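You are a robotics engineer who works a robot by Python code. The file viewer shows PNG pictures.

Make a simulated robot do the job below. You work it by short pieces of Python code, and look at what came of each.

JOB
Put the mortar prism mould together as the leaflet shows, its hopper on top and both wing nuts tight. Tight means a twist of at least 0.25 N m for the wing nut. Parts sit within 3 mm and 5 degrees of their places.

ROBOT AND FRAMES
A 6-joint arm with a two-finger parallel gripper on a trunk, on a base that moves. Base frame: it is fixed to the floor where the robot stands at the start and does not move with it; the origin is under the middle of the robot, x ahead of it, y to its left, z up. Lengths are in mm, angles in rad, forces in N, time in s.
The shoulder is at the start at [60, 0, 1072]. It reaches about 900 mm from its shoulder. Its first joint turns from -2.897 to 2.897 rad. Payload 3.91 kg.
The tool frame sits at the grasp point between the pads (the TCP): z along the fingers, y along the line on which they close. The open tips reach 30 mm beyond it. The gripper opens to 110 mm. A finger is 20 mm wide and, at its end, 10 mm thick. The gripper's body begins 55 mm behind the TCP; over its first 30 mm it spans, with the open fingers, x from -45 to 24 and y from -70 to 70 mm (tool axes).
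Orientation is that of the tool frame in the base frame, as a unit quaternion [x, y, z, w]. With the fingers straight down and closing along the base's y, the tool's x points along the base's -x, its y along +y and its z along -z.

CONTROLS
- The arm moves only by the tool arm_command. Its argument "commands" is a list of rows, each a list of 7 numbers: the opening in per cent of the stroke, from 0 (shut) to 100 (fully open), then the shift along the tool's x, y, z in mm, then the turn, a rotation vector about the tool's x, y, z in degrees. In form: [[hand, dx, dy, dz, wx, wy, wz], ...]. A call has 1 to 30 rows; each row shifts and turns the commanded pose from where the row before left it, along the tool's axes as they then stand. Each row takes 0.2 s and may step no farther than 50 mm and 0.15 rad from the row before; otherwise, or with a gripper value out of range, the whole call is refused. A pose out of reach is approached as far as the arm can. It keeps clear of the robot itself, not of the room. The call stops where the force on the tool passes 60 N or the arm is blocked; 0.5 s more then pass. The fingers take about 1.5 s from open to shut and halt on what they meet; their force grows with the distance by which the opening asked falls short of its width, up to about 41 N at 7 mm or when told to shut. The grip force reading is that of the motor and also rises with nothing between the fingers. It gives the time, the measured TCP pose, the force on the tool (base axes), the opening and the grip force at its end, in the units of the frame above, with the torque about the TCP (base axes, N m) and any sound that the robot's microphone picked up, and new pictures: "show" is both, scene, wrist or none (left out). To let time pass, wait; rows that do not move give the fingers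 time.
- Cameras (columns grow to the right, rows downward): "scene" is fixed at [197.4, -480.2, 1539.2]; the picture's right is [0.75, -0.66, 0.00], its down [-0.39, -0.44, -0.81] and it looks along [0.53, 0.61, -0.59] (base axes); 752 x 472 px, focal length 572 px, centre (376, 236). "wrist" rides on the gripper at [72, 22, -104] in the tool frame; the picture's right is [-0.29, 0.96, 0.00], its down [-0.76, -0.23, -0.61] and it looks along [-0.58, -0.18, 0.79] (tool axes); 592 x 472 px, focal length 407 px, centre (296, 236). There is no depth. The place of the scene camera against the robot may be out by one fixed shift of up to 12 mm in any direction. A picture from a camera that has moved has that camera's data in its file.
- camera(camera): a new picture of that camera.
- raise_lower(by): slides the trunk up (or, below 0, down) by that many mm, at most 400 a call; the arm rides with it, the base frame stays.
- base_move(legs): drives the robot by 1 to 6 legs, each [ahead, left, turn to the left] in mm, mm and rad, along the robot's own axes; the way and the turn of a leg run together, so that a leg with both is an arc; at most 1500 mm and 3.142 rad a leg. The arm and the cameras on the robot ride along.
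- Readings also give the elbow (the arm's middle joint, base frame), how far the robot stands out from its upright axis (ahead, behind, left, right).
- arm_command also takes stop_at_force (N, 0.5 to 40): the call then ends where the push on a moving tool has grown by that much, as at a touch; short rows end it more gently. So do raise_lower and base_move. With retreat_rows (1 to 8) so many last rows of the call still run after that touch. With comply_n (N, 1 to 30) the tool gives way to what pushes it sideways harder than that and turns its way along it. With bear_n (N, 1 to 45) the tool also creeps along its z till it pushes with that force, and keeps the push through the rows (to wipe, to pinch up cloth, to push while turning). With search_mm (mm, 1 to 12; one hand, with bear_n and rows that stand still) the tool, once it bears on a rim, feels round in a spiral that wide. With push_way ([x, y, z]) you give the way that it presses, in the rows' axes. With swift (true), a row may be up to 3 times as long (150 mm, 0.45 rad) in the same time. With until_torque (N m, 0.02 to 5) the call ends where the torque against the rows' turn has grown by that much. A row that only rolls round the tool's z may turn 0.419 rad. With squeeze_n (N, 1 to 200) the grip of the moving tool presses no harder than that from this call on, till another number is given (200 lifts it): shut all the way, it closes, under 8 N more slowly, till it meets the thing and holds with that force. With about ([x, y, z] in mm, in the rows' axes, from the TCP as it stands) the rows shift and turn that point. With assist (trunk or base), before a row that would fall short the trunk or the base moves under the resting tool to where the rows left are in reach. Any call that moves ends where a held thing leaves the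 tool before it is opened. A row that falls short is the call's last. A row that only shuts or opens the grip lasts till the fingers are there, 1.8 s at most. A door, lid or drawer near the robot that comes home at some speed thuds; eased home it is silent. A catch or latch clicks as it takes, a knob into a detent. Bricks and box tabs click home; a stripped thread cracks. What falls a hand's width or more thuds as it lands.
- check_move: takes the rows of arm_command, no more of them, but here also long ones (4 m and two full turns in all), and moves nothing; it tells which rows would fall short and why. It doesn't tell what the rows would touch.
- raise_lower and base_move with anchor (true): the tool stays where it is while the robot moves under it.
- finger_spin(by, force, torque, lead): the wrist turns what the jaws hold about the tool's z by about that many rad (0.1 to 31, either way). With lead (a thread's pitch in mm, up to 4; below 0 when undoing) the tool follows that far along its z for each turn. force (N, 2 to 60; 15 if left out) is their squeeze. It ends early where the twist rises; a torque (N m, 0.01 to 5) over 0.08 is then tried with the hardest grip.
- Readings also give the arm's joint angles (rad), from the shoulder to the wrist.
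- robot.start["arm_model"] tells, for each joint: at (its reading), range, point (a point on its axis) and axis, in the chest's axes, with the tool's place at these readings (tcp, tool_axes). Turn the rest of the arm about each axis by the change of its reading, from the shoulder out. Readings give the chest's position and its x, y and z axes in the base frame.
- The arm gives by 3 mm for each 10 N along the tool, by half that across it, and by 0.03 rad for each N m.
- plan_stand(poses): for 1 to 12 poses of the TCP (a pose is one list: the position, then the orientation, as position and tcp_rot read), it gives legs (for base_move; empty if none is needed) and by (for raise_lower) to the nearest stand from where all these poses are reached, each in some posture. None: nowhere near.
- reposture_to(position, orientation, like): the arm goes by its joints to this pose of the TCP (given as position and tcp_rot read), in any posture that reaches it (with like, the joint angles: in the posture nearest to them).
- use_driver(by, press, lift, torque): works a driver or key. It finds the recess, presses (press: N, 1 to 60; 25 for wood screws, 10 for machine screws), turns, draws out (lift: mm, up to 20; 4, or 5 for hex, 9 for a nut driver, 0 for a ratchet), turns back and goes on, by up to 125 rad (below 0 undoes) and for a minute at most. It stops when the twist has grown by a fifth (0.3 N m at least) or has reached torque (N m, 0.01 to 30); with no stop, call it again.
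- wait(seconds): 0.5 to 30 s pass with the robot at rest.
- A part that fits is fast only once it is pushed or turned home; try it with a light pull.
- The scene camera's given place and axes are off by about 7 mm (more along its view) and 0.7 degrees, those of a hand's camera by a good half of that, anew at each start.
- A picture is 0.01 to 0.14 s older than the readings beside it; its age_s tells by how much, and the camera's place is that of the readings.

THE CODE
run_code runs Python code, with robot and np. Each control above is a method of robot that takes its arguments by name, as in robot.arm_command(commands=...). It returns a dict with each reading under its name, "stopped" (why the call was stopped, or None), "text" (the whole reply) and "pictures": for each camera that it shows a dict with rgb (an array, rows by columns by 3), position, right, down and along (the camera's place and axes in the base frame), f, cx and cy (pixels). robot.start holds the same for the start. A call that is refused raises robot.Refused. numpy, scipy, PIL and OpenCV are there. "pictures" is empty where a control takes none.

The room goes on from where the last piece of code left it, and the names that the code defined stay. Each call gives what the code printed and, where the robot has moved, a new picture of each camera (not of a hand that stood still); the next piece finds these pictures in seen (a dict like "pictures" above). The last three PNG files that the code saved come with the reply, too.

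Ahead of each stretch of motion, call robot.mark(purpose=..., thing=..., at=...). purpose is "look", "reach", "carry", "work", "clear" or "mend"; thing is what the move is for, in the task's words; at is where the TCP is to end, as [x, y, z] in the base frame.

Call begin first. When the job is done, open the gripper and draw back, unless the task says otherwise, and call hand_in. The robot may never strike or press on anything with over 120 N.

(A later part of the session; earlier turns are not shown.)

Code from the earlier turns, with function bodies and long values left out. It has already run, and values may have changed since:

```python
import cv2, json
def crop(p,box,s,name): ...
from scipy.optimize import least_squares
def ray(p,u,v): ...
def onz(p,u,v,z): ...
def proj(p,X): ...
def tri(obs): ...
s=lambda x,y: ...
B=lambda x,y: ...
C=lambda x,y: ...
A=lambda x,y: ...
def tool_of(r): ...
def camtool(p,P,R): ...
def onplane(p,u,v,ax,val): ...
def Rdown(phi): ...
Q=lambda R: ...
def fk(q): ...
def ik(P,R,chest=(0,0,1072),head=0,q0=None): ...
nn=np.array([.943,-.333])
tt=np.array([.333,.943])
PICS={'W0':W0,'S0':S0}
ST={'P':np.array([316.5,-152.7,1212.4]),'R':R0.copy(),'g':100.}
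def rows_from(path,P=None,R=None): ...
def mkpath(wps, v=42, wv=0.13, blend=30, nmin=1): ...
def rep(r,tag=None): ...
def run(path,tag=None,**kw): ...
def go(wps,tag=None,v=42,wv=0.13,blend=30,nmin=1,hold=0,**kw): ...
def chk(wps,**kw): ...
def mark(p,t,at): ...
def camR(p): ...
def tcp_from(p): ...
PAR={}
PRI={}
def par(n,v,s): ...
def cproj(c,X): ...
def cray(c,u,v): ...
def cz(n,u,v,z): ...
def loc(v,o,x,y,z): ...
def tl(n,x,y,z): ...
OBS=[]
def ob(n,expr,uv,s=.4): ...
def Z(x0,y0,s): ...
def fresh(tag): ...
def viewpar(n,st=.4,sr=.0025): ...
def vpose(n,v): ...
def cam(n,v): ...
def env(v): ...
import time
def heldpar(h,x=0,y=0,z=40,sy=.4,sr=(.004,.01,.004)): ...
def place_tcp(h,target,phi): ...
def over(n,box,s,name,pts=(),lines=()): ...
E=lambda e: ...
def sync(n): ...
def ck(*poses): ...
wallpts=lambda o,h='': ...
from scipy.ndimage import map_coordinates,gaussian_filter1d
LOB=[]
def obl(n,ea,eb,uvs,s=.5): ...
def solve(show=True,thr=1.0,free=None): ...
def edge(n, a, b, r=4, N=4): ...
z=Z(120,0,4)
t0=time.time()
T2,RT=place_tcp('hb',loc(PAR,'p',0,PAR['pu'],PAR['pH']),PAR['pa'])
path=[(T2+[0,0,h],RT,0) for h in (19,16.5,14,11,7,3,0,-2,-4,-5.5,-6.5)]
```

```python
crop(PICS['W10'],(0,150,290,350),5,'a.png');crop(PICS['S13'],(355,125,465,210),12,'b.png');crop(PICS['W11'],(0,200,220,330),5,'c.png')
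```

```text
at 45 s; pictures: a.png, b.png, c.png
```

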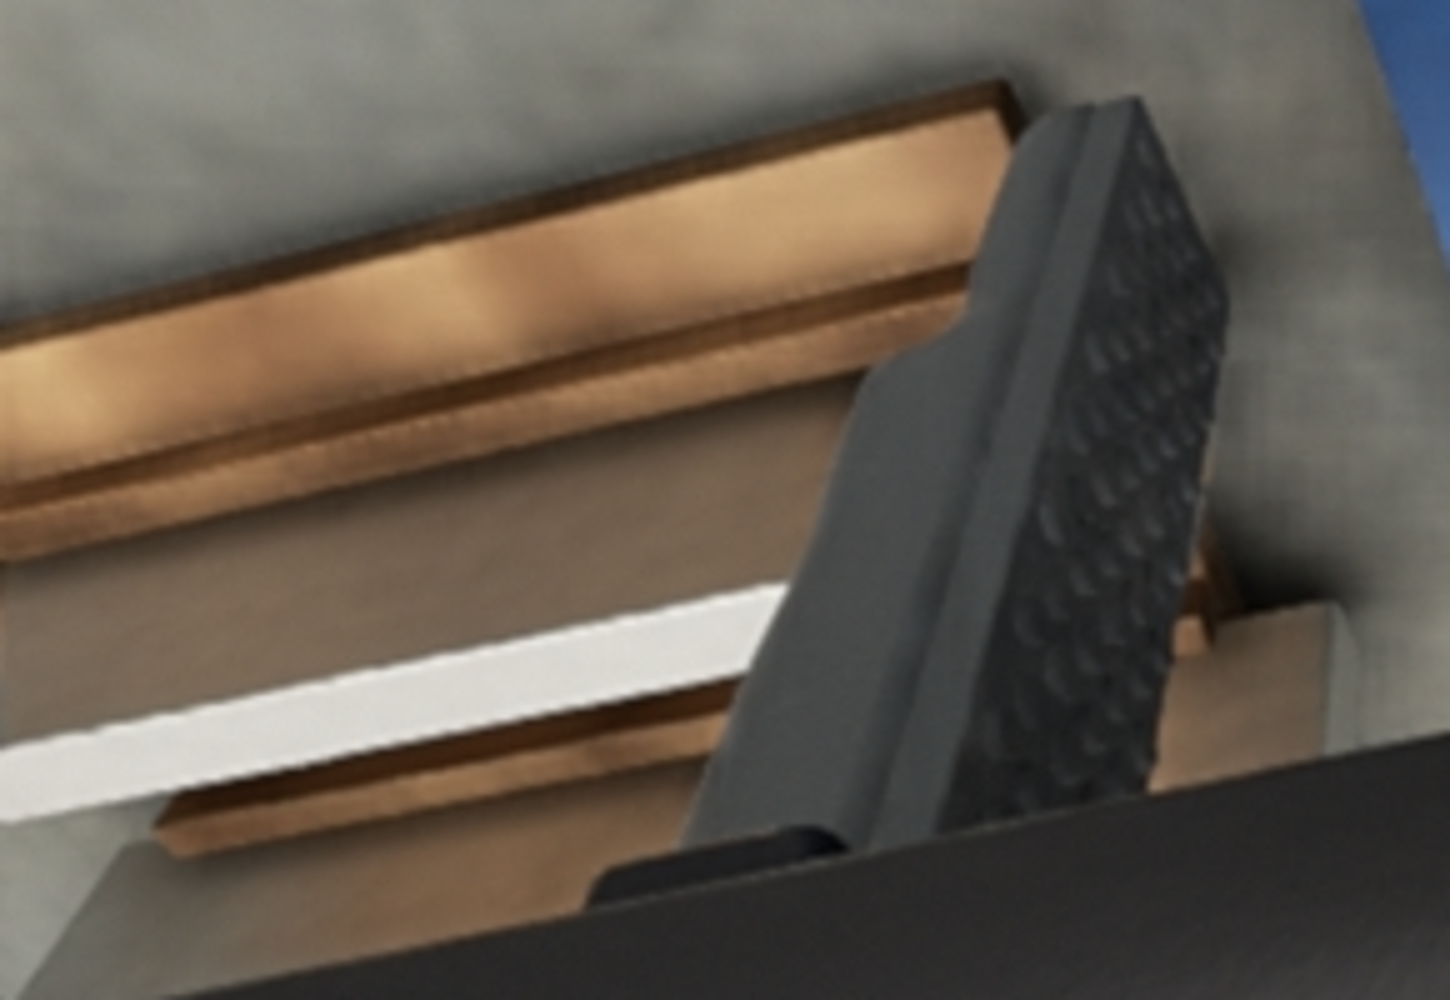

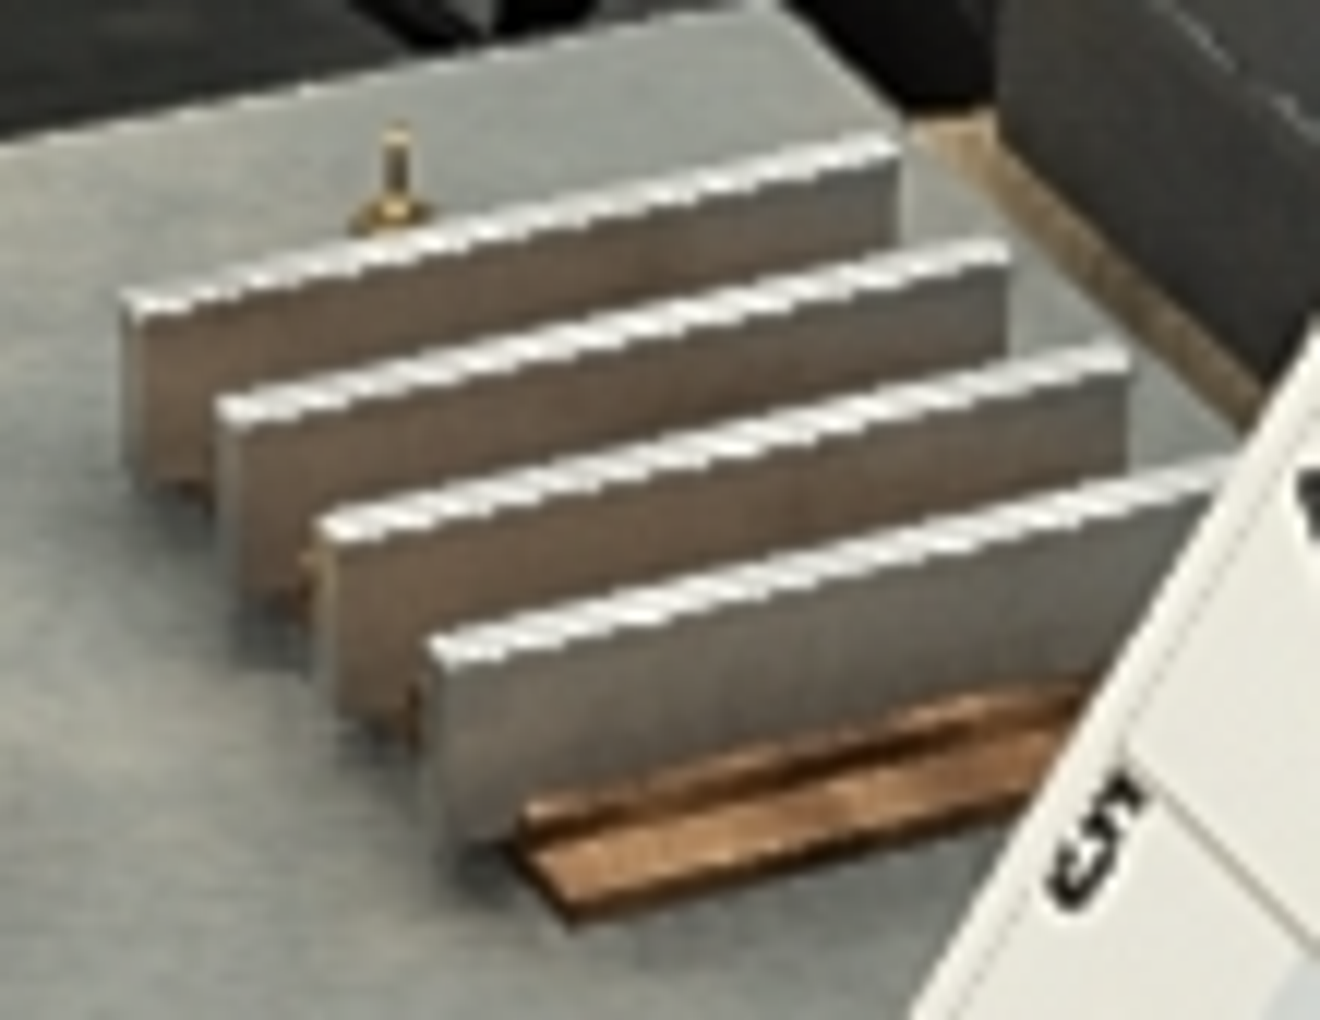

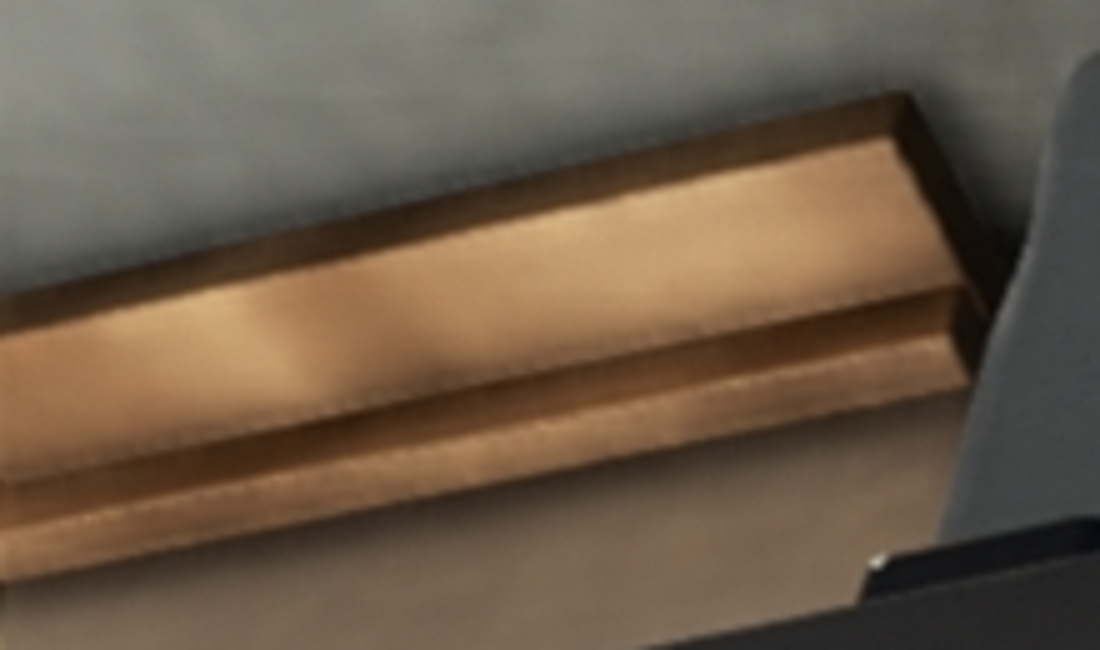

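```python
par('dL',84,1);par('dT',5,.4);par('dH',39.5,1);par('rk',6,2)
for i,(x,y) in enumerate([(1036,401),(1021,355),(1006,310),(992,264)]):
    par('d%dx'%(i+1),x,10);par('d%dy'%(i+1),y,10);par('d%da'%(i+1),161.7,1.5)
z=Z(355,125,12)
for o,a,b in [('d1',(128,304),(900,142)),('d2',(222,410),(1004,250)),('d3',(323,530),(1127,357)),('d4',(435,652),None)]:
    ob('S0',"L('%s',dL,0,rk+dH)"%o,z(*a),.6)
    if b: ob('S0',"L('%s',-dL,0,rk+dH)"%o,z(*b),.6)
z=Z(0,150,5)
ob('W10',"L('d3',dL,dT,rk)",z(1330,600),.6);ob('W10',"L('d3',-dL,dT,rk)",z(120,848),.6)
obl('W10',"L('d4',dL,dT,rk+dH)","L('d4',-dL,dT,rk+dH)",edge('W10',z(20,745),z(760,585)),.7)
obl('W10',"L('d4',dL,-dT,rk+dH)","L('d4',-dL,-dT,rk+dH)",edge('W10',z(20,820),z(730,675)),.7)
solve(['d','rk'],free=['d','rk'])
OFF=38
G=loc(PAR,'d4',OFF,0,0);RG=Rdown(PAR['d4a']);print(G)
P=ST['P'].copy();R=ST['R'].copy();ST['P'],ST['R']=tcp_from(PICS['W13']);P=ST['P'].copy();R=ST['R'].copy()
mark('clear','second end wall',P+[0,0,65])
r=run([(P,R,26.5),(P+[0,0,15],R,26.5),(P+[0,0,45],R,26.5),(P+[0,0,65],R,26.5)])
mark('reach','first divider',[G[0],G[1],909])
r=go([(P+[40,45,85],R,30),([G[0]-30,G[1],990],RG,30),([G[0],G[1],947],RG,30)],'14');fresh('14')
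def boxl(f,L,T,z0,z1):
    return [(f(a*L,b*T,z1),f(c*L,d*T,z1)) for a,b,c,d in[(1,1,1,-1),(1,-1,-1,-1),(-1,-1,-1,1),(-1,1,1,1)]]+[(f(L,b*T,z1),f(L,b*T,z0)) for b in(1,-1)]+[(f(L,T,z0),f(L,-T,z0))]
dl=lambda o:boxl(lambda x,y,z:loc(PAR,o,x,y,z),PAR['dL'],PAR['dT'],PAR['rk'],PAR['rk']+PAR['dH'])
over('W14',(180,0,592,300),3.5,'a.png',[],dl('d4')+dl('d3')+dl('d2'))
```

```text
dL 84.07±0.48; dT 4.86±0.15; dH 39.15±0.76; rk 5.92±1.06; d1x 1038.25±2.17; d1y 401.27±2.25; d1a 161.76±0.93; d2x 1022.44±2.12; d2y 356.25±2.14; d2a 161.57±0.90; d3x 1008.41±1.08; d3y 310.58±0.71; d3a 162.41±0.23; d4x 993.27±1.71; d4y 264.51±0.73; d4a 162.15±0.37
rms 0.565316030660115
[957.1  276.16 859.81]
None t 47.3 stop None P [583.5  81.  975. ] phi 156.82 zax [ 4. -1.] F [-0.2, 0.6, -0.1] T [-0.02, 0.01, 0.01] op 29.1 0.0
    {"joints allow a turn about the tool's z of": [3.665, -2.269], 'stops so far': 1}
14 t 50.9 stop None P [957.  277.5 946.2] phi 162.39 zax [-4. -1.] F [-0.1, 0.3, -0.3] T [0.03, 0.01, 0.02] op 33.1 0.0
    {"joints allow a turn about the tool's z of": [2.967, -2.967], 'stops so far': 1}
tcp [956.22 276.26 945.81] phi 162.21 z [-4.   -1.34]
at 51 s; pictures: scene, wrist, a.png
```

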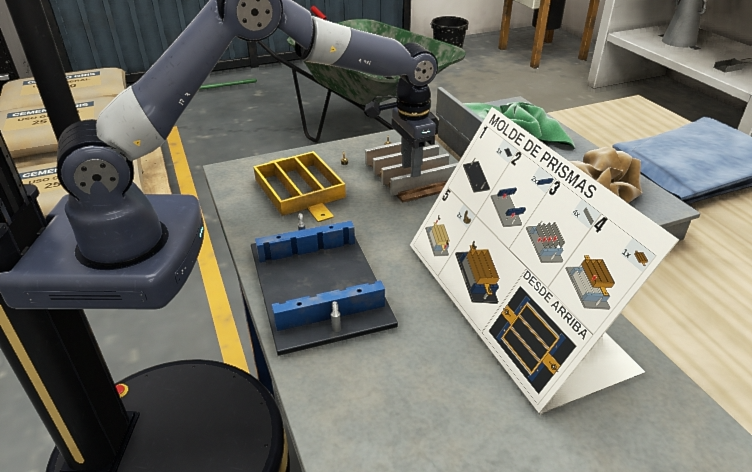

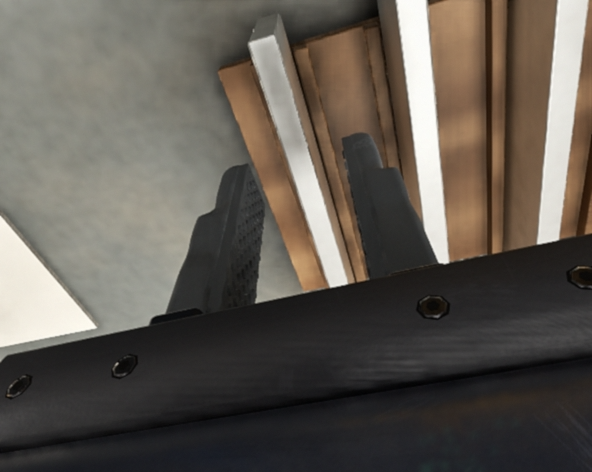

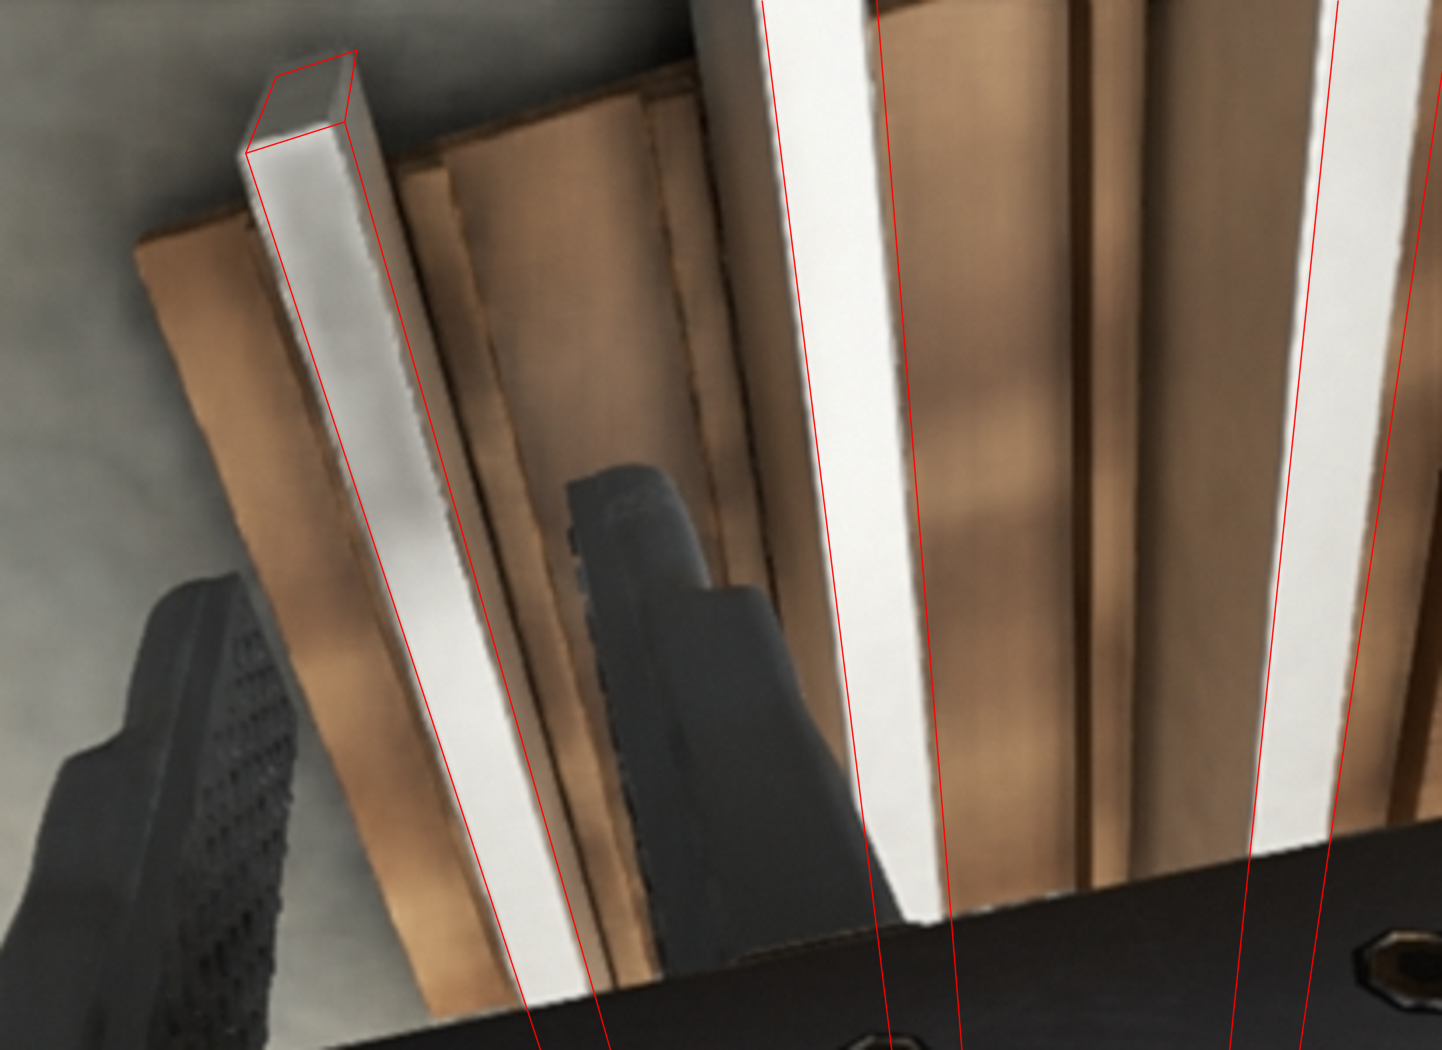

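```python
viewpar('W14',.6);z=Z(180,0,3.5)
for o,s_,a,b in [('d4',1,(245,165),(520,995)),('d4',-1,(338,140),(584,985)),('d3',1,(758,10),(845,740)),('d3',-1,(866,30),(942,905)),('d2',1,(1323,10),(1251,845)),('d2',-1,(1428,10),(1327,830))]:
    obl('W14',"L('%s',dL,%d*dT,rk+dH)"%(o,s_),"L('%s',-dL,%d*dT,rk+dH)"%(o,s_),edge('W14',z(*a),z(*b),3),.6)
obl('W14',"L('d4',dL,dT,rk+dH)","L('d4',dL,-dT,rk+dH)",edge('W14',z(255,148),z(325,125),3,1),.4)
solve(['d','rk','eW14'],free=['d','rk','eW14'])
G=loc(PAR,'d4',OFF,0,0);RG=Rdown(PAR['d4a']);print(G);sync('W14')
p=mkpath([([G[0],G[1],908],RG,21)],v=25)
p+=[(p[-1][0],p[-1][1],0)]
r=run(p,'15');fresh('15')
```

```text
dL 83.91±0.37; dT 4.59±0.05; dH 39.14±0.44; rk 6.36±0.71; d1x 1037.68±1.80; d1y 400.68±1.87; d1a 161.73±0.93; d2x 1021.96±1.22; d2y 355.75±0.75; d2a 162.29±0.21; d3x 1007.86±0.71; d3y 310.02±0.44; d3a 162.39±0.16; d4x 992.53±0.76; d4y 264.39±0.37; d4a 162.39±0.18; eW14tx 0.10±0.55; eW14rx 0.0005±0.0025; eW14ty 0.20±0.48; eW14ry -0.0001±0.0025; eW14tz 0.16±0.57; eW14rz -0.0003±0.0021
rms 0.5660743788521901
[956.31 275.88 859.81]
sync [956.32 276.47 945.97]
15 t 52.7 stop None P [956.7 274.9 907.8] phi 162.39 zax [0. 0.] F [0.5, -0.2, 0.5] T [0.01, -0.02, 0.09] op 9.6 41.1
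    {"joints allow a turn about the tool's z of": [2.967, -2.967], 'stops so far': 1}
tcp [957.41 273.31 908.32] phi 162.21 z [-0.3  -0.94]
at 53 s; pictures: scene, wrist
```

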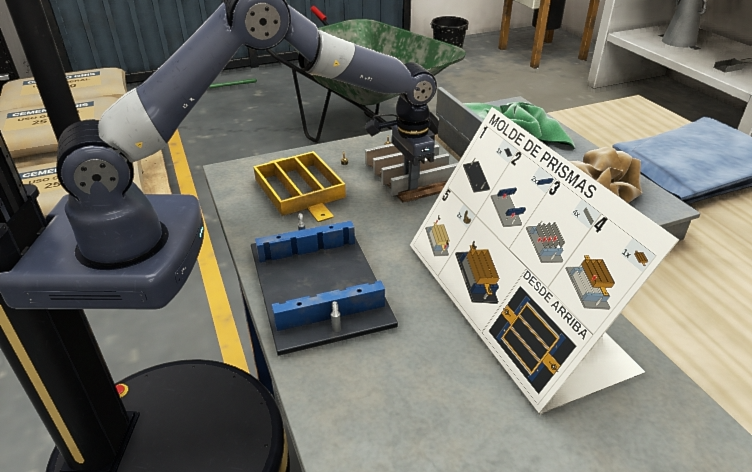

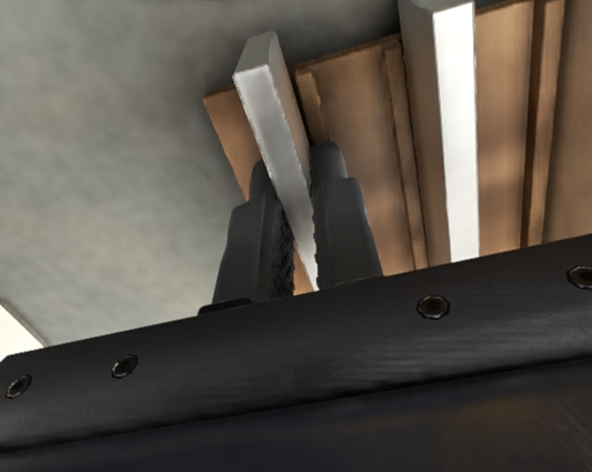

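```python
def slot(xs,h=None):
    return loc(PAR,'p',xs,-OFF,0)
NT=lambda n,t,z:np.r_[n*nn+t*tt,z]
Sx=slot(-75);RS=Rdown(PAR['pa']-90);print(Sx)
mark('carry','first divider',[Sx[0],Sx[1],912.5])
P=ST['P'].copy()
wps=[(P+[0,0,30],RG,0),(P+[0,0,82],RG,0),(NT(680,540,995),Rdown(122),0),([Sx[0],Sx[1],990],Rdown(70),0),([Sx[0],Sx[1],961],RS,0)]
r=go(wps,'16',v=36,blend=24);fresh('16')
wl=lambda o:[(E("L('%s',wL,%s,pH+wH)"%(o,y)),E("L('%s',-wL,%s,pH+wH)"%(o,y))) for y in('-wb',)]
over('W16',(0,0,400,200),3.7,'a.png',wallpts('wa','pH+'));crop(PICS['W16'],(200,0,320,120),10,'b.png')
```

```text
[704.5  169.41 859.81]
16 t 56.7 stop None P [704.2 169.2 960.5] phi 66.75 zax [8. 3.] F [-0.8, 0.4, -5.7] T [0.16, -0.05, -0.02] op 9.6 40.8
    {"joints allow a turn about the tool's z of": [1.745, -4.189], 'stops so far': 1}
tcp [703.8  168.96 960.18] phi 66.55 z [9.44 4.74]
at 57 s; pictures: scene, wrist, a.png, b.png
```

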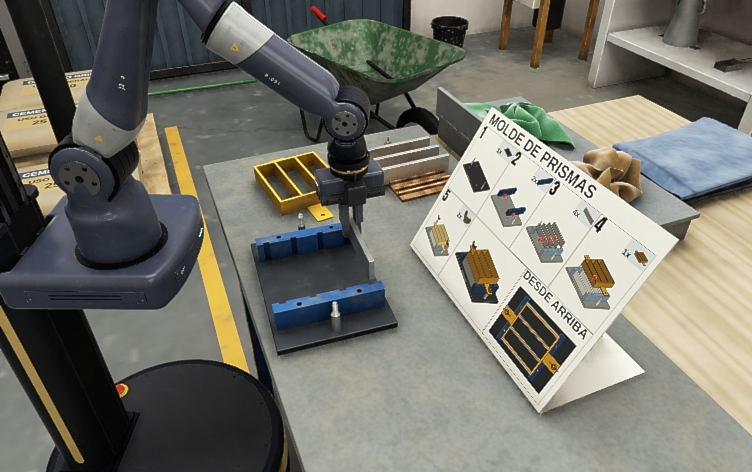

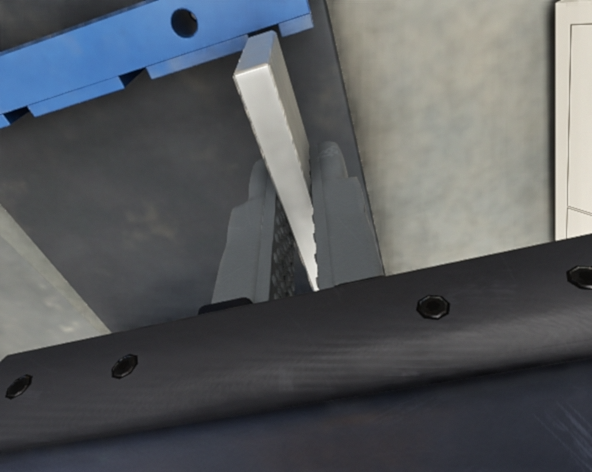

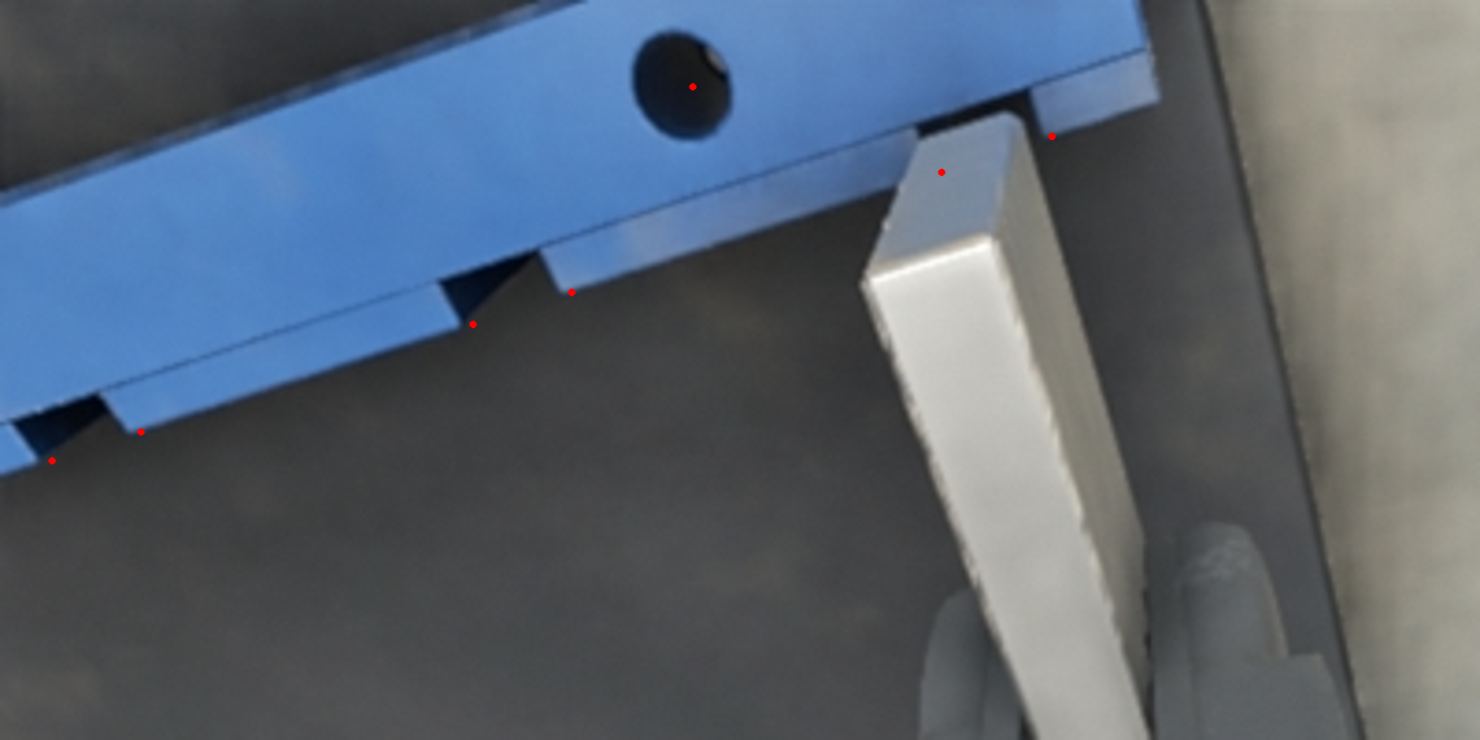

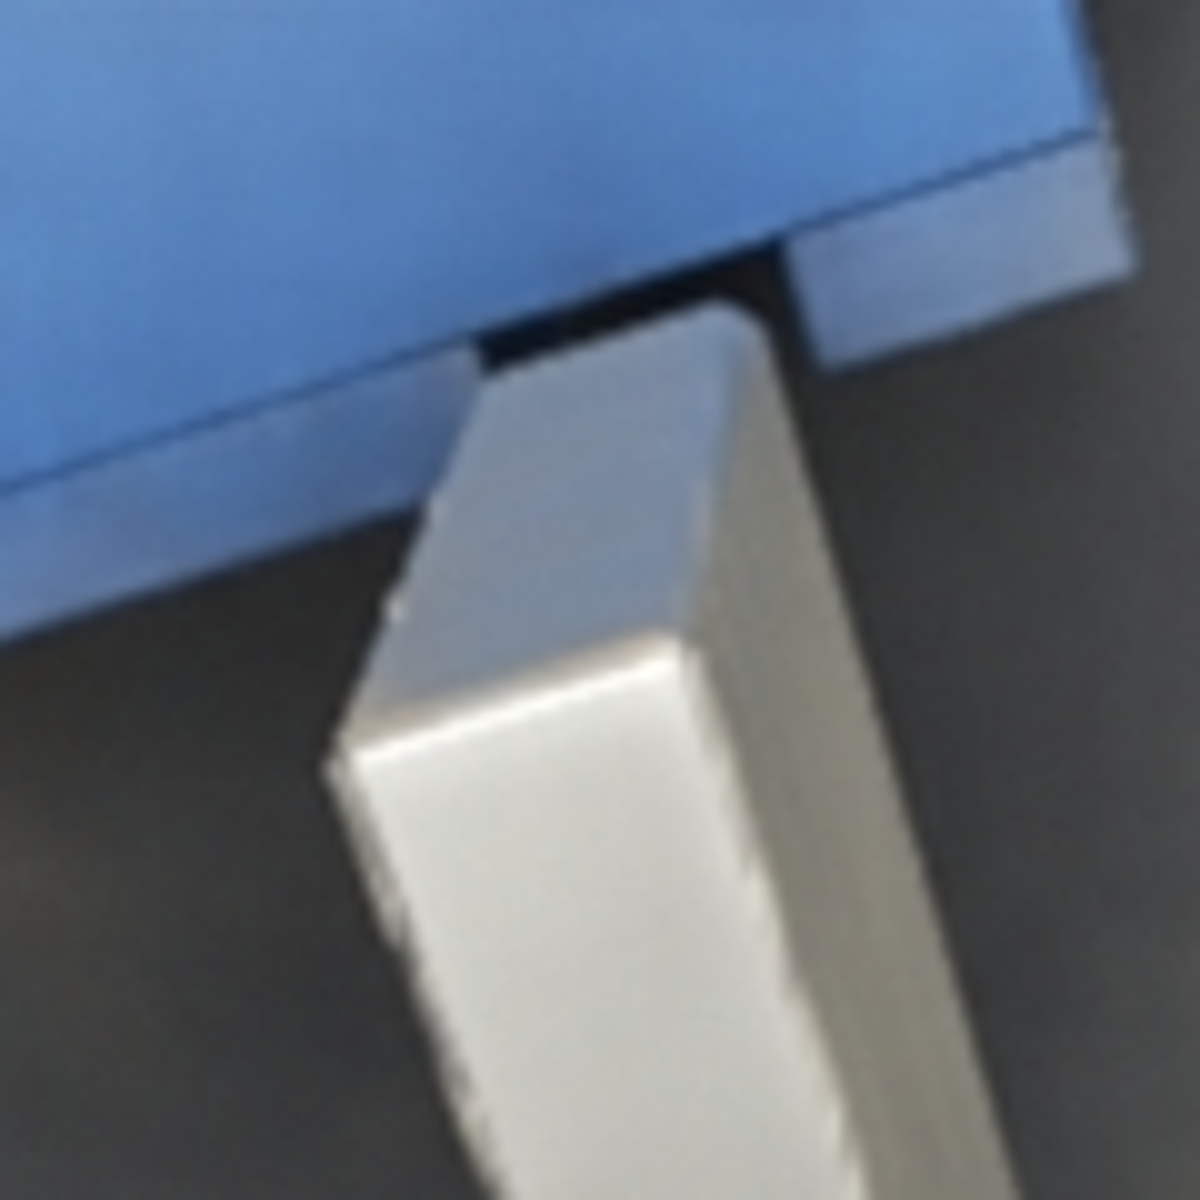

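```python
viewpar('W16',.7);z=Z(0,0,3.7);z2=Z(200,0,10)
for e,uv in [("-hs,0",z(682,85)),("-1.5*gp+gw,gb",z2(475,337)),("-1.5*gp-gw,gb",z2(780,236)),("-1.5*gp-gw,wg",z2(825,378)),("-wL,wg",z2(1140,272)),("-.5*gp-gw,gb",z(538,248)),("-.5*gp-gw,wg",z(562,294)),("-.5*gp+gw,gb",z(438,280)),("-.5*gp+gw,wg",z(462,326)),(".5*gp-gw,gb",z(100,392)),(".5*gp-gw,wg",z(129,434)),(".5*gp+gw,gb",z(12,421)),(".5*gp+gw,wg",z(40,463))]: ob('W16',"L('wa',%s,pH+wH)"%e,uv)
obl('W16',"L('p',-pW,pL,pH-.7)","L('p',-pW,-pL,pH-.7)",edge('W16',(326,5),(384,265),3),.8)
par('dU',4.95,.15)
def heldobs(n,h,du=(0,0)):
    heldpar(h,x=-OFF,z=41.8,sy=.2,sr=(.003,.005,.002));f=lambda s:"H('%s','%s',%s)"%(n,h,s);du=np.array(du)
    for a,b,p,q,N,s in [("dL,dU-.3,dH-.3","0,dU-.3,dH-.3",(235,84),(260,150),3,.5),("dL,-dU,.6","0,-dU,.6",z2(790,410),z2(1000,1150),3,.4),
        ("dL,-dU,.6","dL,dU,.6",z2(530,360)+du,z2(690,305)+du,2,.3),("dL-.3,dU-.3,0","dL-.3,dU-.3,dH",z2(410,555)+du,z2(345,730)+du,2,.4)]:
        obl(n,f(a),f(b),edge(n,p,q,2.5,N),s)
    obl(n,f("dL-.35,-dU,dH-.35"),f("dL-.35,dU,dH-.35"),[z2(510,688)+du],.6)
heldobs('W16','hc')
crop(PICS['W13'],(150,200,230,310),8,'a.png')
solve(['d','hc','wa','eW16','g','wH','wr','wt','p'])
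hl=lambda n,h:boxl(lambda x,y,z:env(PAR)['H'](n,h,x,y,z),PAR['dL'],5,0,PAR['dH'])
over('W16',(200,0,330,160),8,'b.png',wallpts('wa','pH+'),hl('W16','hc'))
def inplate(X):
    a=np.radians(PAR['pa']);d=np.array(X)-[PAR['px'],PAR['py'],PAR['zt']+PAR['pH']];return np.array([np.cos(a)*d[0]+np.sin(a)*d[1],-np.sin(a)*d[0]+np.cos(a)*d[1],d[2]])
print('ends',inplate(E("H('W16','hc',dL,0,0)")),inplate(E("H('W16','hc',-dL,0,0)")),'groove',inplate(E("L('wa',-1.5*gp,gb,pH+wH)")))
over('S16',(330,200,410,320),10,'c.png',[E("L('p',%d*hs,pu,pH+wH)"%a) for a in(1,-1)],hl('W16','hc'))
```

```text
wtx -1.40±0.34; wrx 0.0043±0.0010; wty -3.66±0.16; wry 0.0095±0.0009; wtz 0.80±0.83; wrz -0.0072±0.0009; wH 39.22±0.22; gp 49.77±0.08; gw 5.48±0.02; gb 8.94±0.06; px 620.60±0.27; py 163.95±0.27; pa 156.79±0.06; pL 144.08±0.26; pW 98.91±0.17; pH 11.09±0.36; pu 93.39±0.22; pinH 12.97±0.67; pinT 14.03±0.40; wax 657.87±0.30; way 249.52±0.30; waa 156.74±0.10; dL 84.03±0.41; dT 4.59±0.05; dH 39.50±0.46; d1x 1037.97±2.01; d1y 400.87±1.98; d1a 161.76±0.93; d2x 1022.11±1.39; d2y 355.77±0.80; d2a 162.28±0.23; d3x 1007.99±0.91; d3y 309.96±0.56; d3a 162.38±0.18; d4x 992.67±0.80; d4y 264.21±0.49; d4a 162.36±0.20; eW16tx 0.22±0.39; eW16rx 0.0005±0.0024; eW16ty -0.43±0.30; eW16ry 0.0026±0.0023; eW16tz -0.94±0.41; eW16rz 0.0002±0.0016; dU 4.9160±0.0866; hcx -36.60±0.53; hcy 0.06±0.18; hcz 38.94±1.67; hcrx -0.0005±0.0029; hcry 0.0036±0.0036; hcrz 0.0007±0.0018
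rms 0.5859437115299104
ends [-75.35 -84.8   50.14] [-74.56  83.24  48.26] groove [-75.19 -84.33  39.22]
at 57 s; pictures: a.png, b.png, c.png
```

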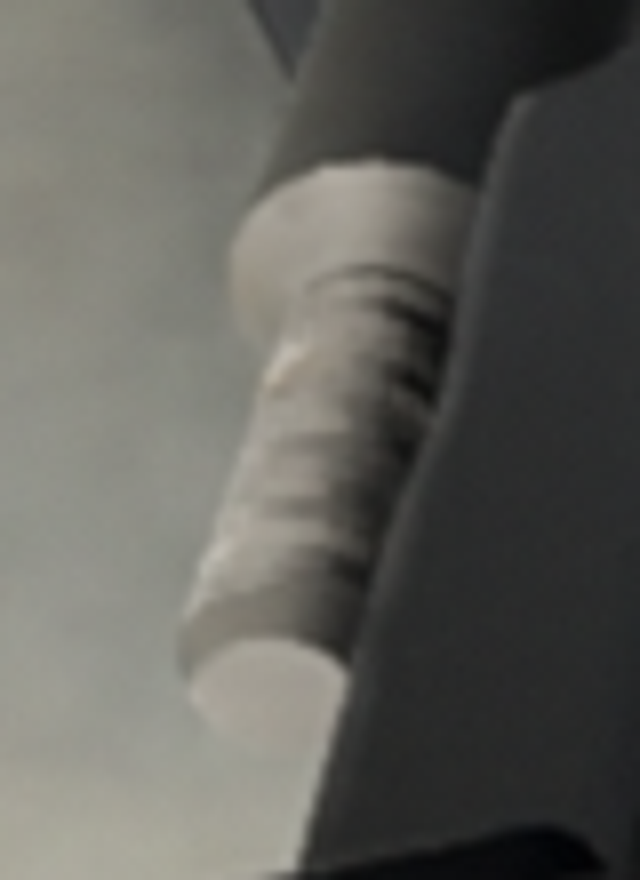

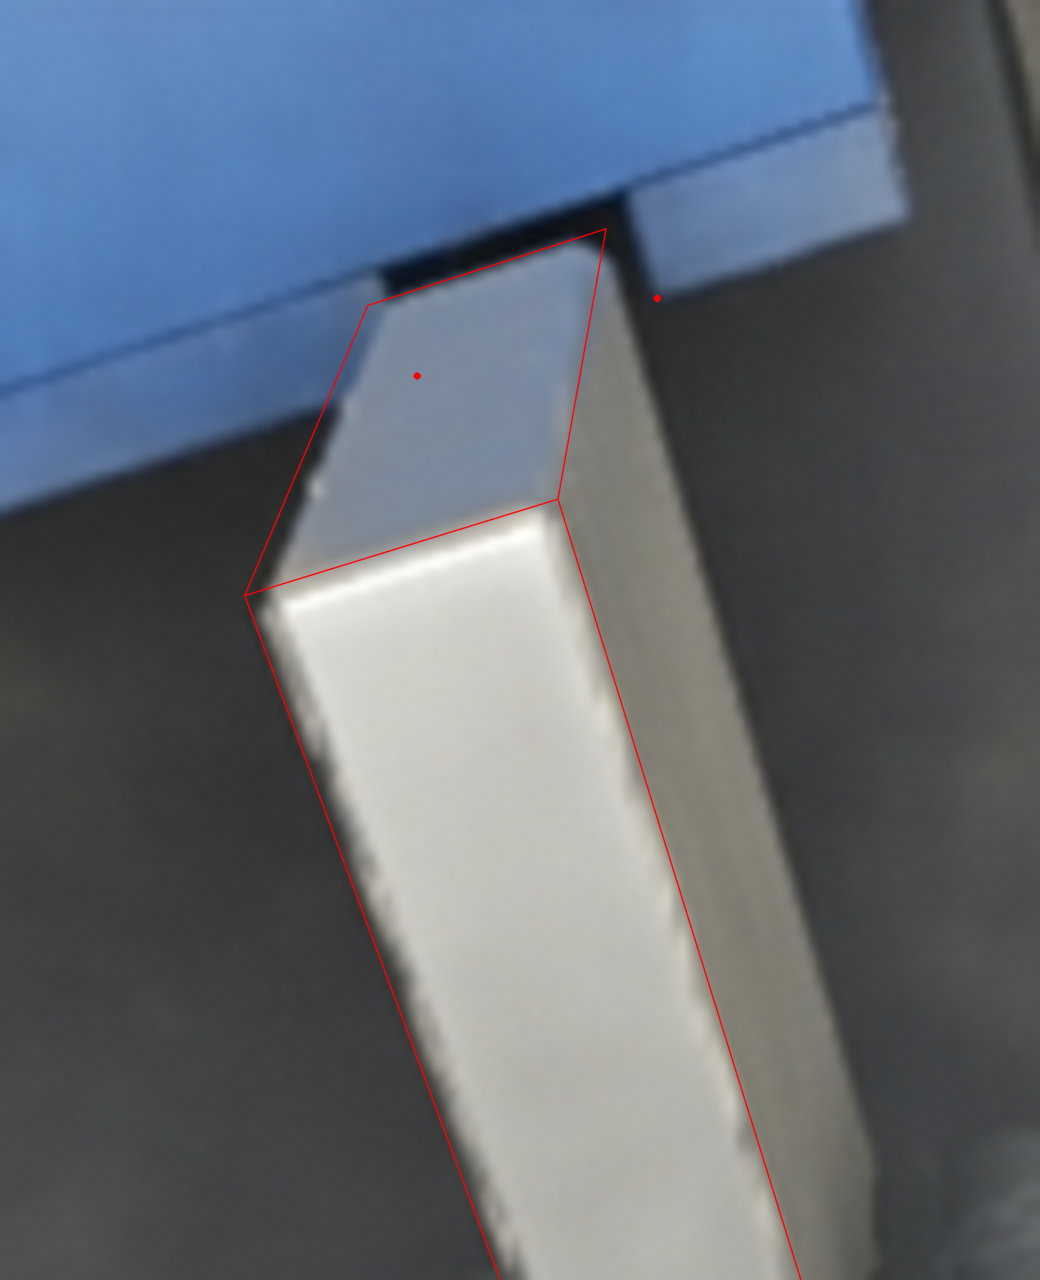

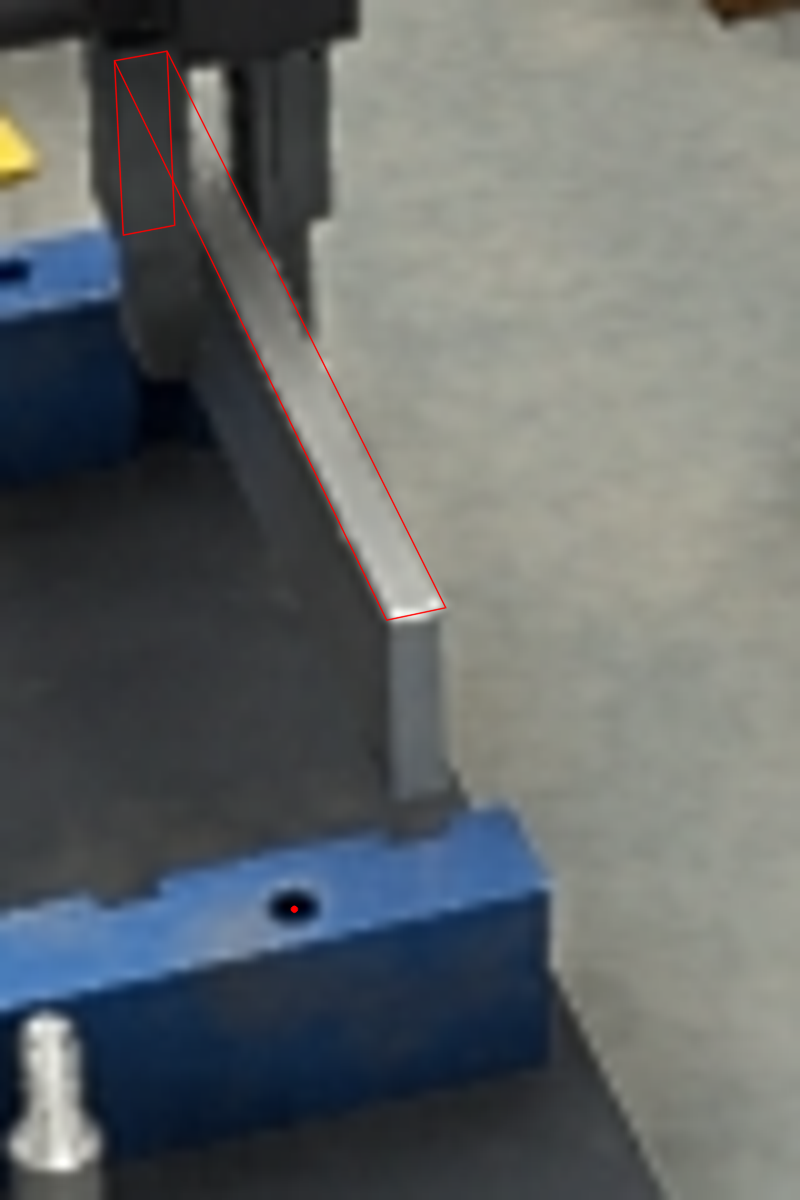

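```python
PRI['hcz']=(41.8,.7);viewpar('W13',.6);ob('W13',"L('p',0,su,pH+sT)",(150+272/8,200+698/8),.5)
obl('W13',"L('p',pW,pL,pH-.7)","L('p',-pW,pL,pH-.7)",edge('W13',(74,3),(180,215),3),.8)
solve(['hc','eW13'],free=['hc','eW13','dU'])
wn=[inplate(E("H('W13','hb',%f*gp,-gb,wH)"%a)) for a in(-1.5,-.5,.5,1.5)];wa=[inplate(E("L('wa',%f*gp,gb,pH+wH)"%a)) for a in(-1.5,-.5,.5,1.5)]
print(np.array(wn),np.array(wa))
print('ends',inplate(E("H('W16','hc',dL,0,0)")),inplate(E("H('W16','hc',-dL,0,0)")))
def frompl(x): return loc(PAR,'p',x[0],x[1],PAR['pH']+x[2])
def divpose(h,A_,B_,zA,zB,gap=.4):
    # A_,B_: groove bottoms in the plate frame; zA,zB: heights of the lower corners over the plate
    a=frompl([A_[0],A_[1]+gap,zA]);b=frompl([B_[0],B_[1],zB]);x=(a-b)/np.linalg.norm(a-b)
    y=np.cross([0,0,-1.],x);y/=np.linalg.norm(y);Rp=np.stack([x,y,np.cross(x,y)],1)
    R=Rp@cv2.Rodrigues(np.array([PAR[h+'r'+k] for k in 'xyz']))[0].T
    return a-x*PAR['dL']-R@np.array([PAR[h+k] for k in 'xyz']),R,0
sync('W16');print(divpose('hc',wa[0],wn[0],44,46)[0])
```

```text
hcx -36.93±0.13; hcy -0.12±0.14; hcz 41.22±0.68; hcrx -0.0020±0.0029; hcry 0.0067±0.0030; hcrz -0.0005±0.0017; eW13tx 0.14±0.28; eW13rx 0.0039±0.0029; eW13ty 0.10±0.39; eW13ry -0.0013±0.0024; eW13tz 0.48±0.44; eW13rz 0.0003±0.0023
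rms 0.7925037149451736
   W13 L('p',pW,pL,pH-.7)|L('p',-pW,pL,pH-.7) [-0.57 -0.57  4.73  7.22]
[[-74.53  84.29  39.65]
 [-24.76  84.39  39.53]
 [ 25.01  84.48  39.41]
 [ 74.78  84.57  39.29]] [[-75.19 -84.33  39.22]
 [-25.42 -84.38  39.22]
 [ 24.36 -84.42  39.22]
 [ 74.13 -84.47  39.22]]
ends [-75.07 -84.49  48.12] [-74.48  83.55  45.72]
sync [704.02 168.53 959.23]
[704.55 168.85 956.34]
at 57 s; pictures: none, as the robot has not moved
```

```python
LOB.pop();solve(['eW13'],free=['eW13'])
wn=[inplate(E("H('W13','hb',%f*gp,-gb,wH)"%a)) for a in(-1.5,-.5,.5,1.5)];print(np.array(wn))
path=[divpose('hc',wa[0],wn[0],a,b) for a,b in[(44,45.5),(41.5,43.5),(40,42),(38.5,40.5),(37,39),(35,37),(32,33.5),(28,29)]]
r=run(path,'17',stop_at_force=5);fresh('17')
```

```text
eW13tx 0.11±0.27; eW13rx -0.0001±0.0025; eW13ty -0.26±0.40; eW13ry 0.0001±0.0025; eW13tz 0.30±0.44; eW13rz 0.0001±0.0025
rms 0.5867468149921036
[[-74.65  84.65  39.46]
 [-24.88  84.73  39.33]
 [ 24.9   84.82  39.19]
 [ 74.67  84.9   39.06]]
17 t 58.7 stop None P [703.9 167.3 941. ] phi 66.75 zax [-13. -20.] F [-1.1, 0.2, -5.5] T [0.11, -0.03, -0.21] op 9.6 41.0
    {"joints allow a turn about the tool's z of": [1.745, -4.189], 'stops so far': 1}
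tcp [704.67 168.34 940.4 ] phi 66.60 z [ -9.71 -19.24]
at 59 s; pictures: scene, wrist
```

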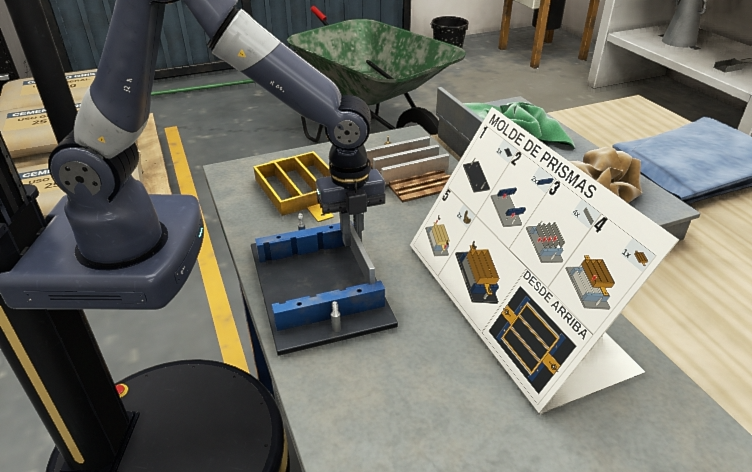

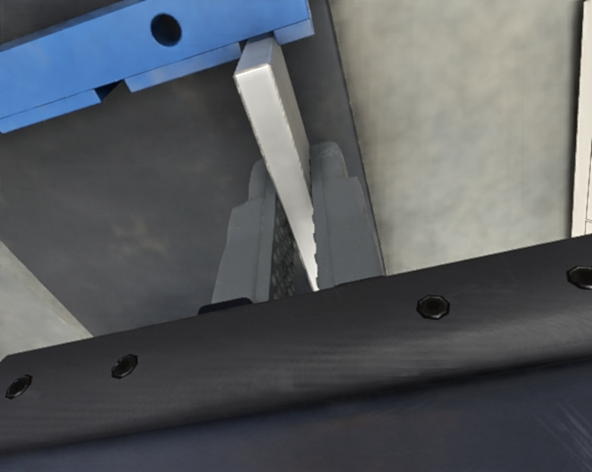

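```python
path=[divpose('hc',wa[0],wn[0],a,b) for a,b in[(23,23),(18,17.5),(13,12.3),(8,7.3),(4,3.3),(1,.3),(-1,-1.7),(-3,-3.7),(-4.5,-5.2)]]
r=run(path,'18',stop_at_force=10);fresh('18')
crop(PICS['S18'],(310,210,410,320),9,'a.png');crop(PICS['W18'],(160,0,340,160),6,'b.png')
```

```text
18 t 61.4 stop stopped in row 9: the force on the tool changed by as much as was asked; the commanded pose now lies on the row's line, as far along as the tool got P [703.4 168.3 911.9] phi 66.74 zax [-6. -2.] F [-3.2, -0.1, -3.9] T [0.19, -0.05, -0.3] op 9.6 40.9
    {"joints allow a turn about the tool's z of": [1.745, -4.189], 'stops so far': 1, 'stopped in row 9': "the force on the tool changed by as much as was asked; the commanded pose now lies on the row's line, as far along as the tool got"}
tcp [704.99 169.19 911.4 ] phi 66.65 z [-5.15 -0.89]
at 61 s; pictures: scene, wrist, a.png, b.png
```

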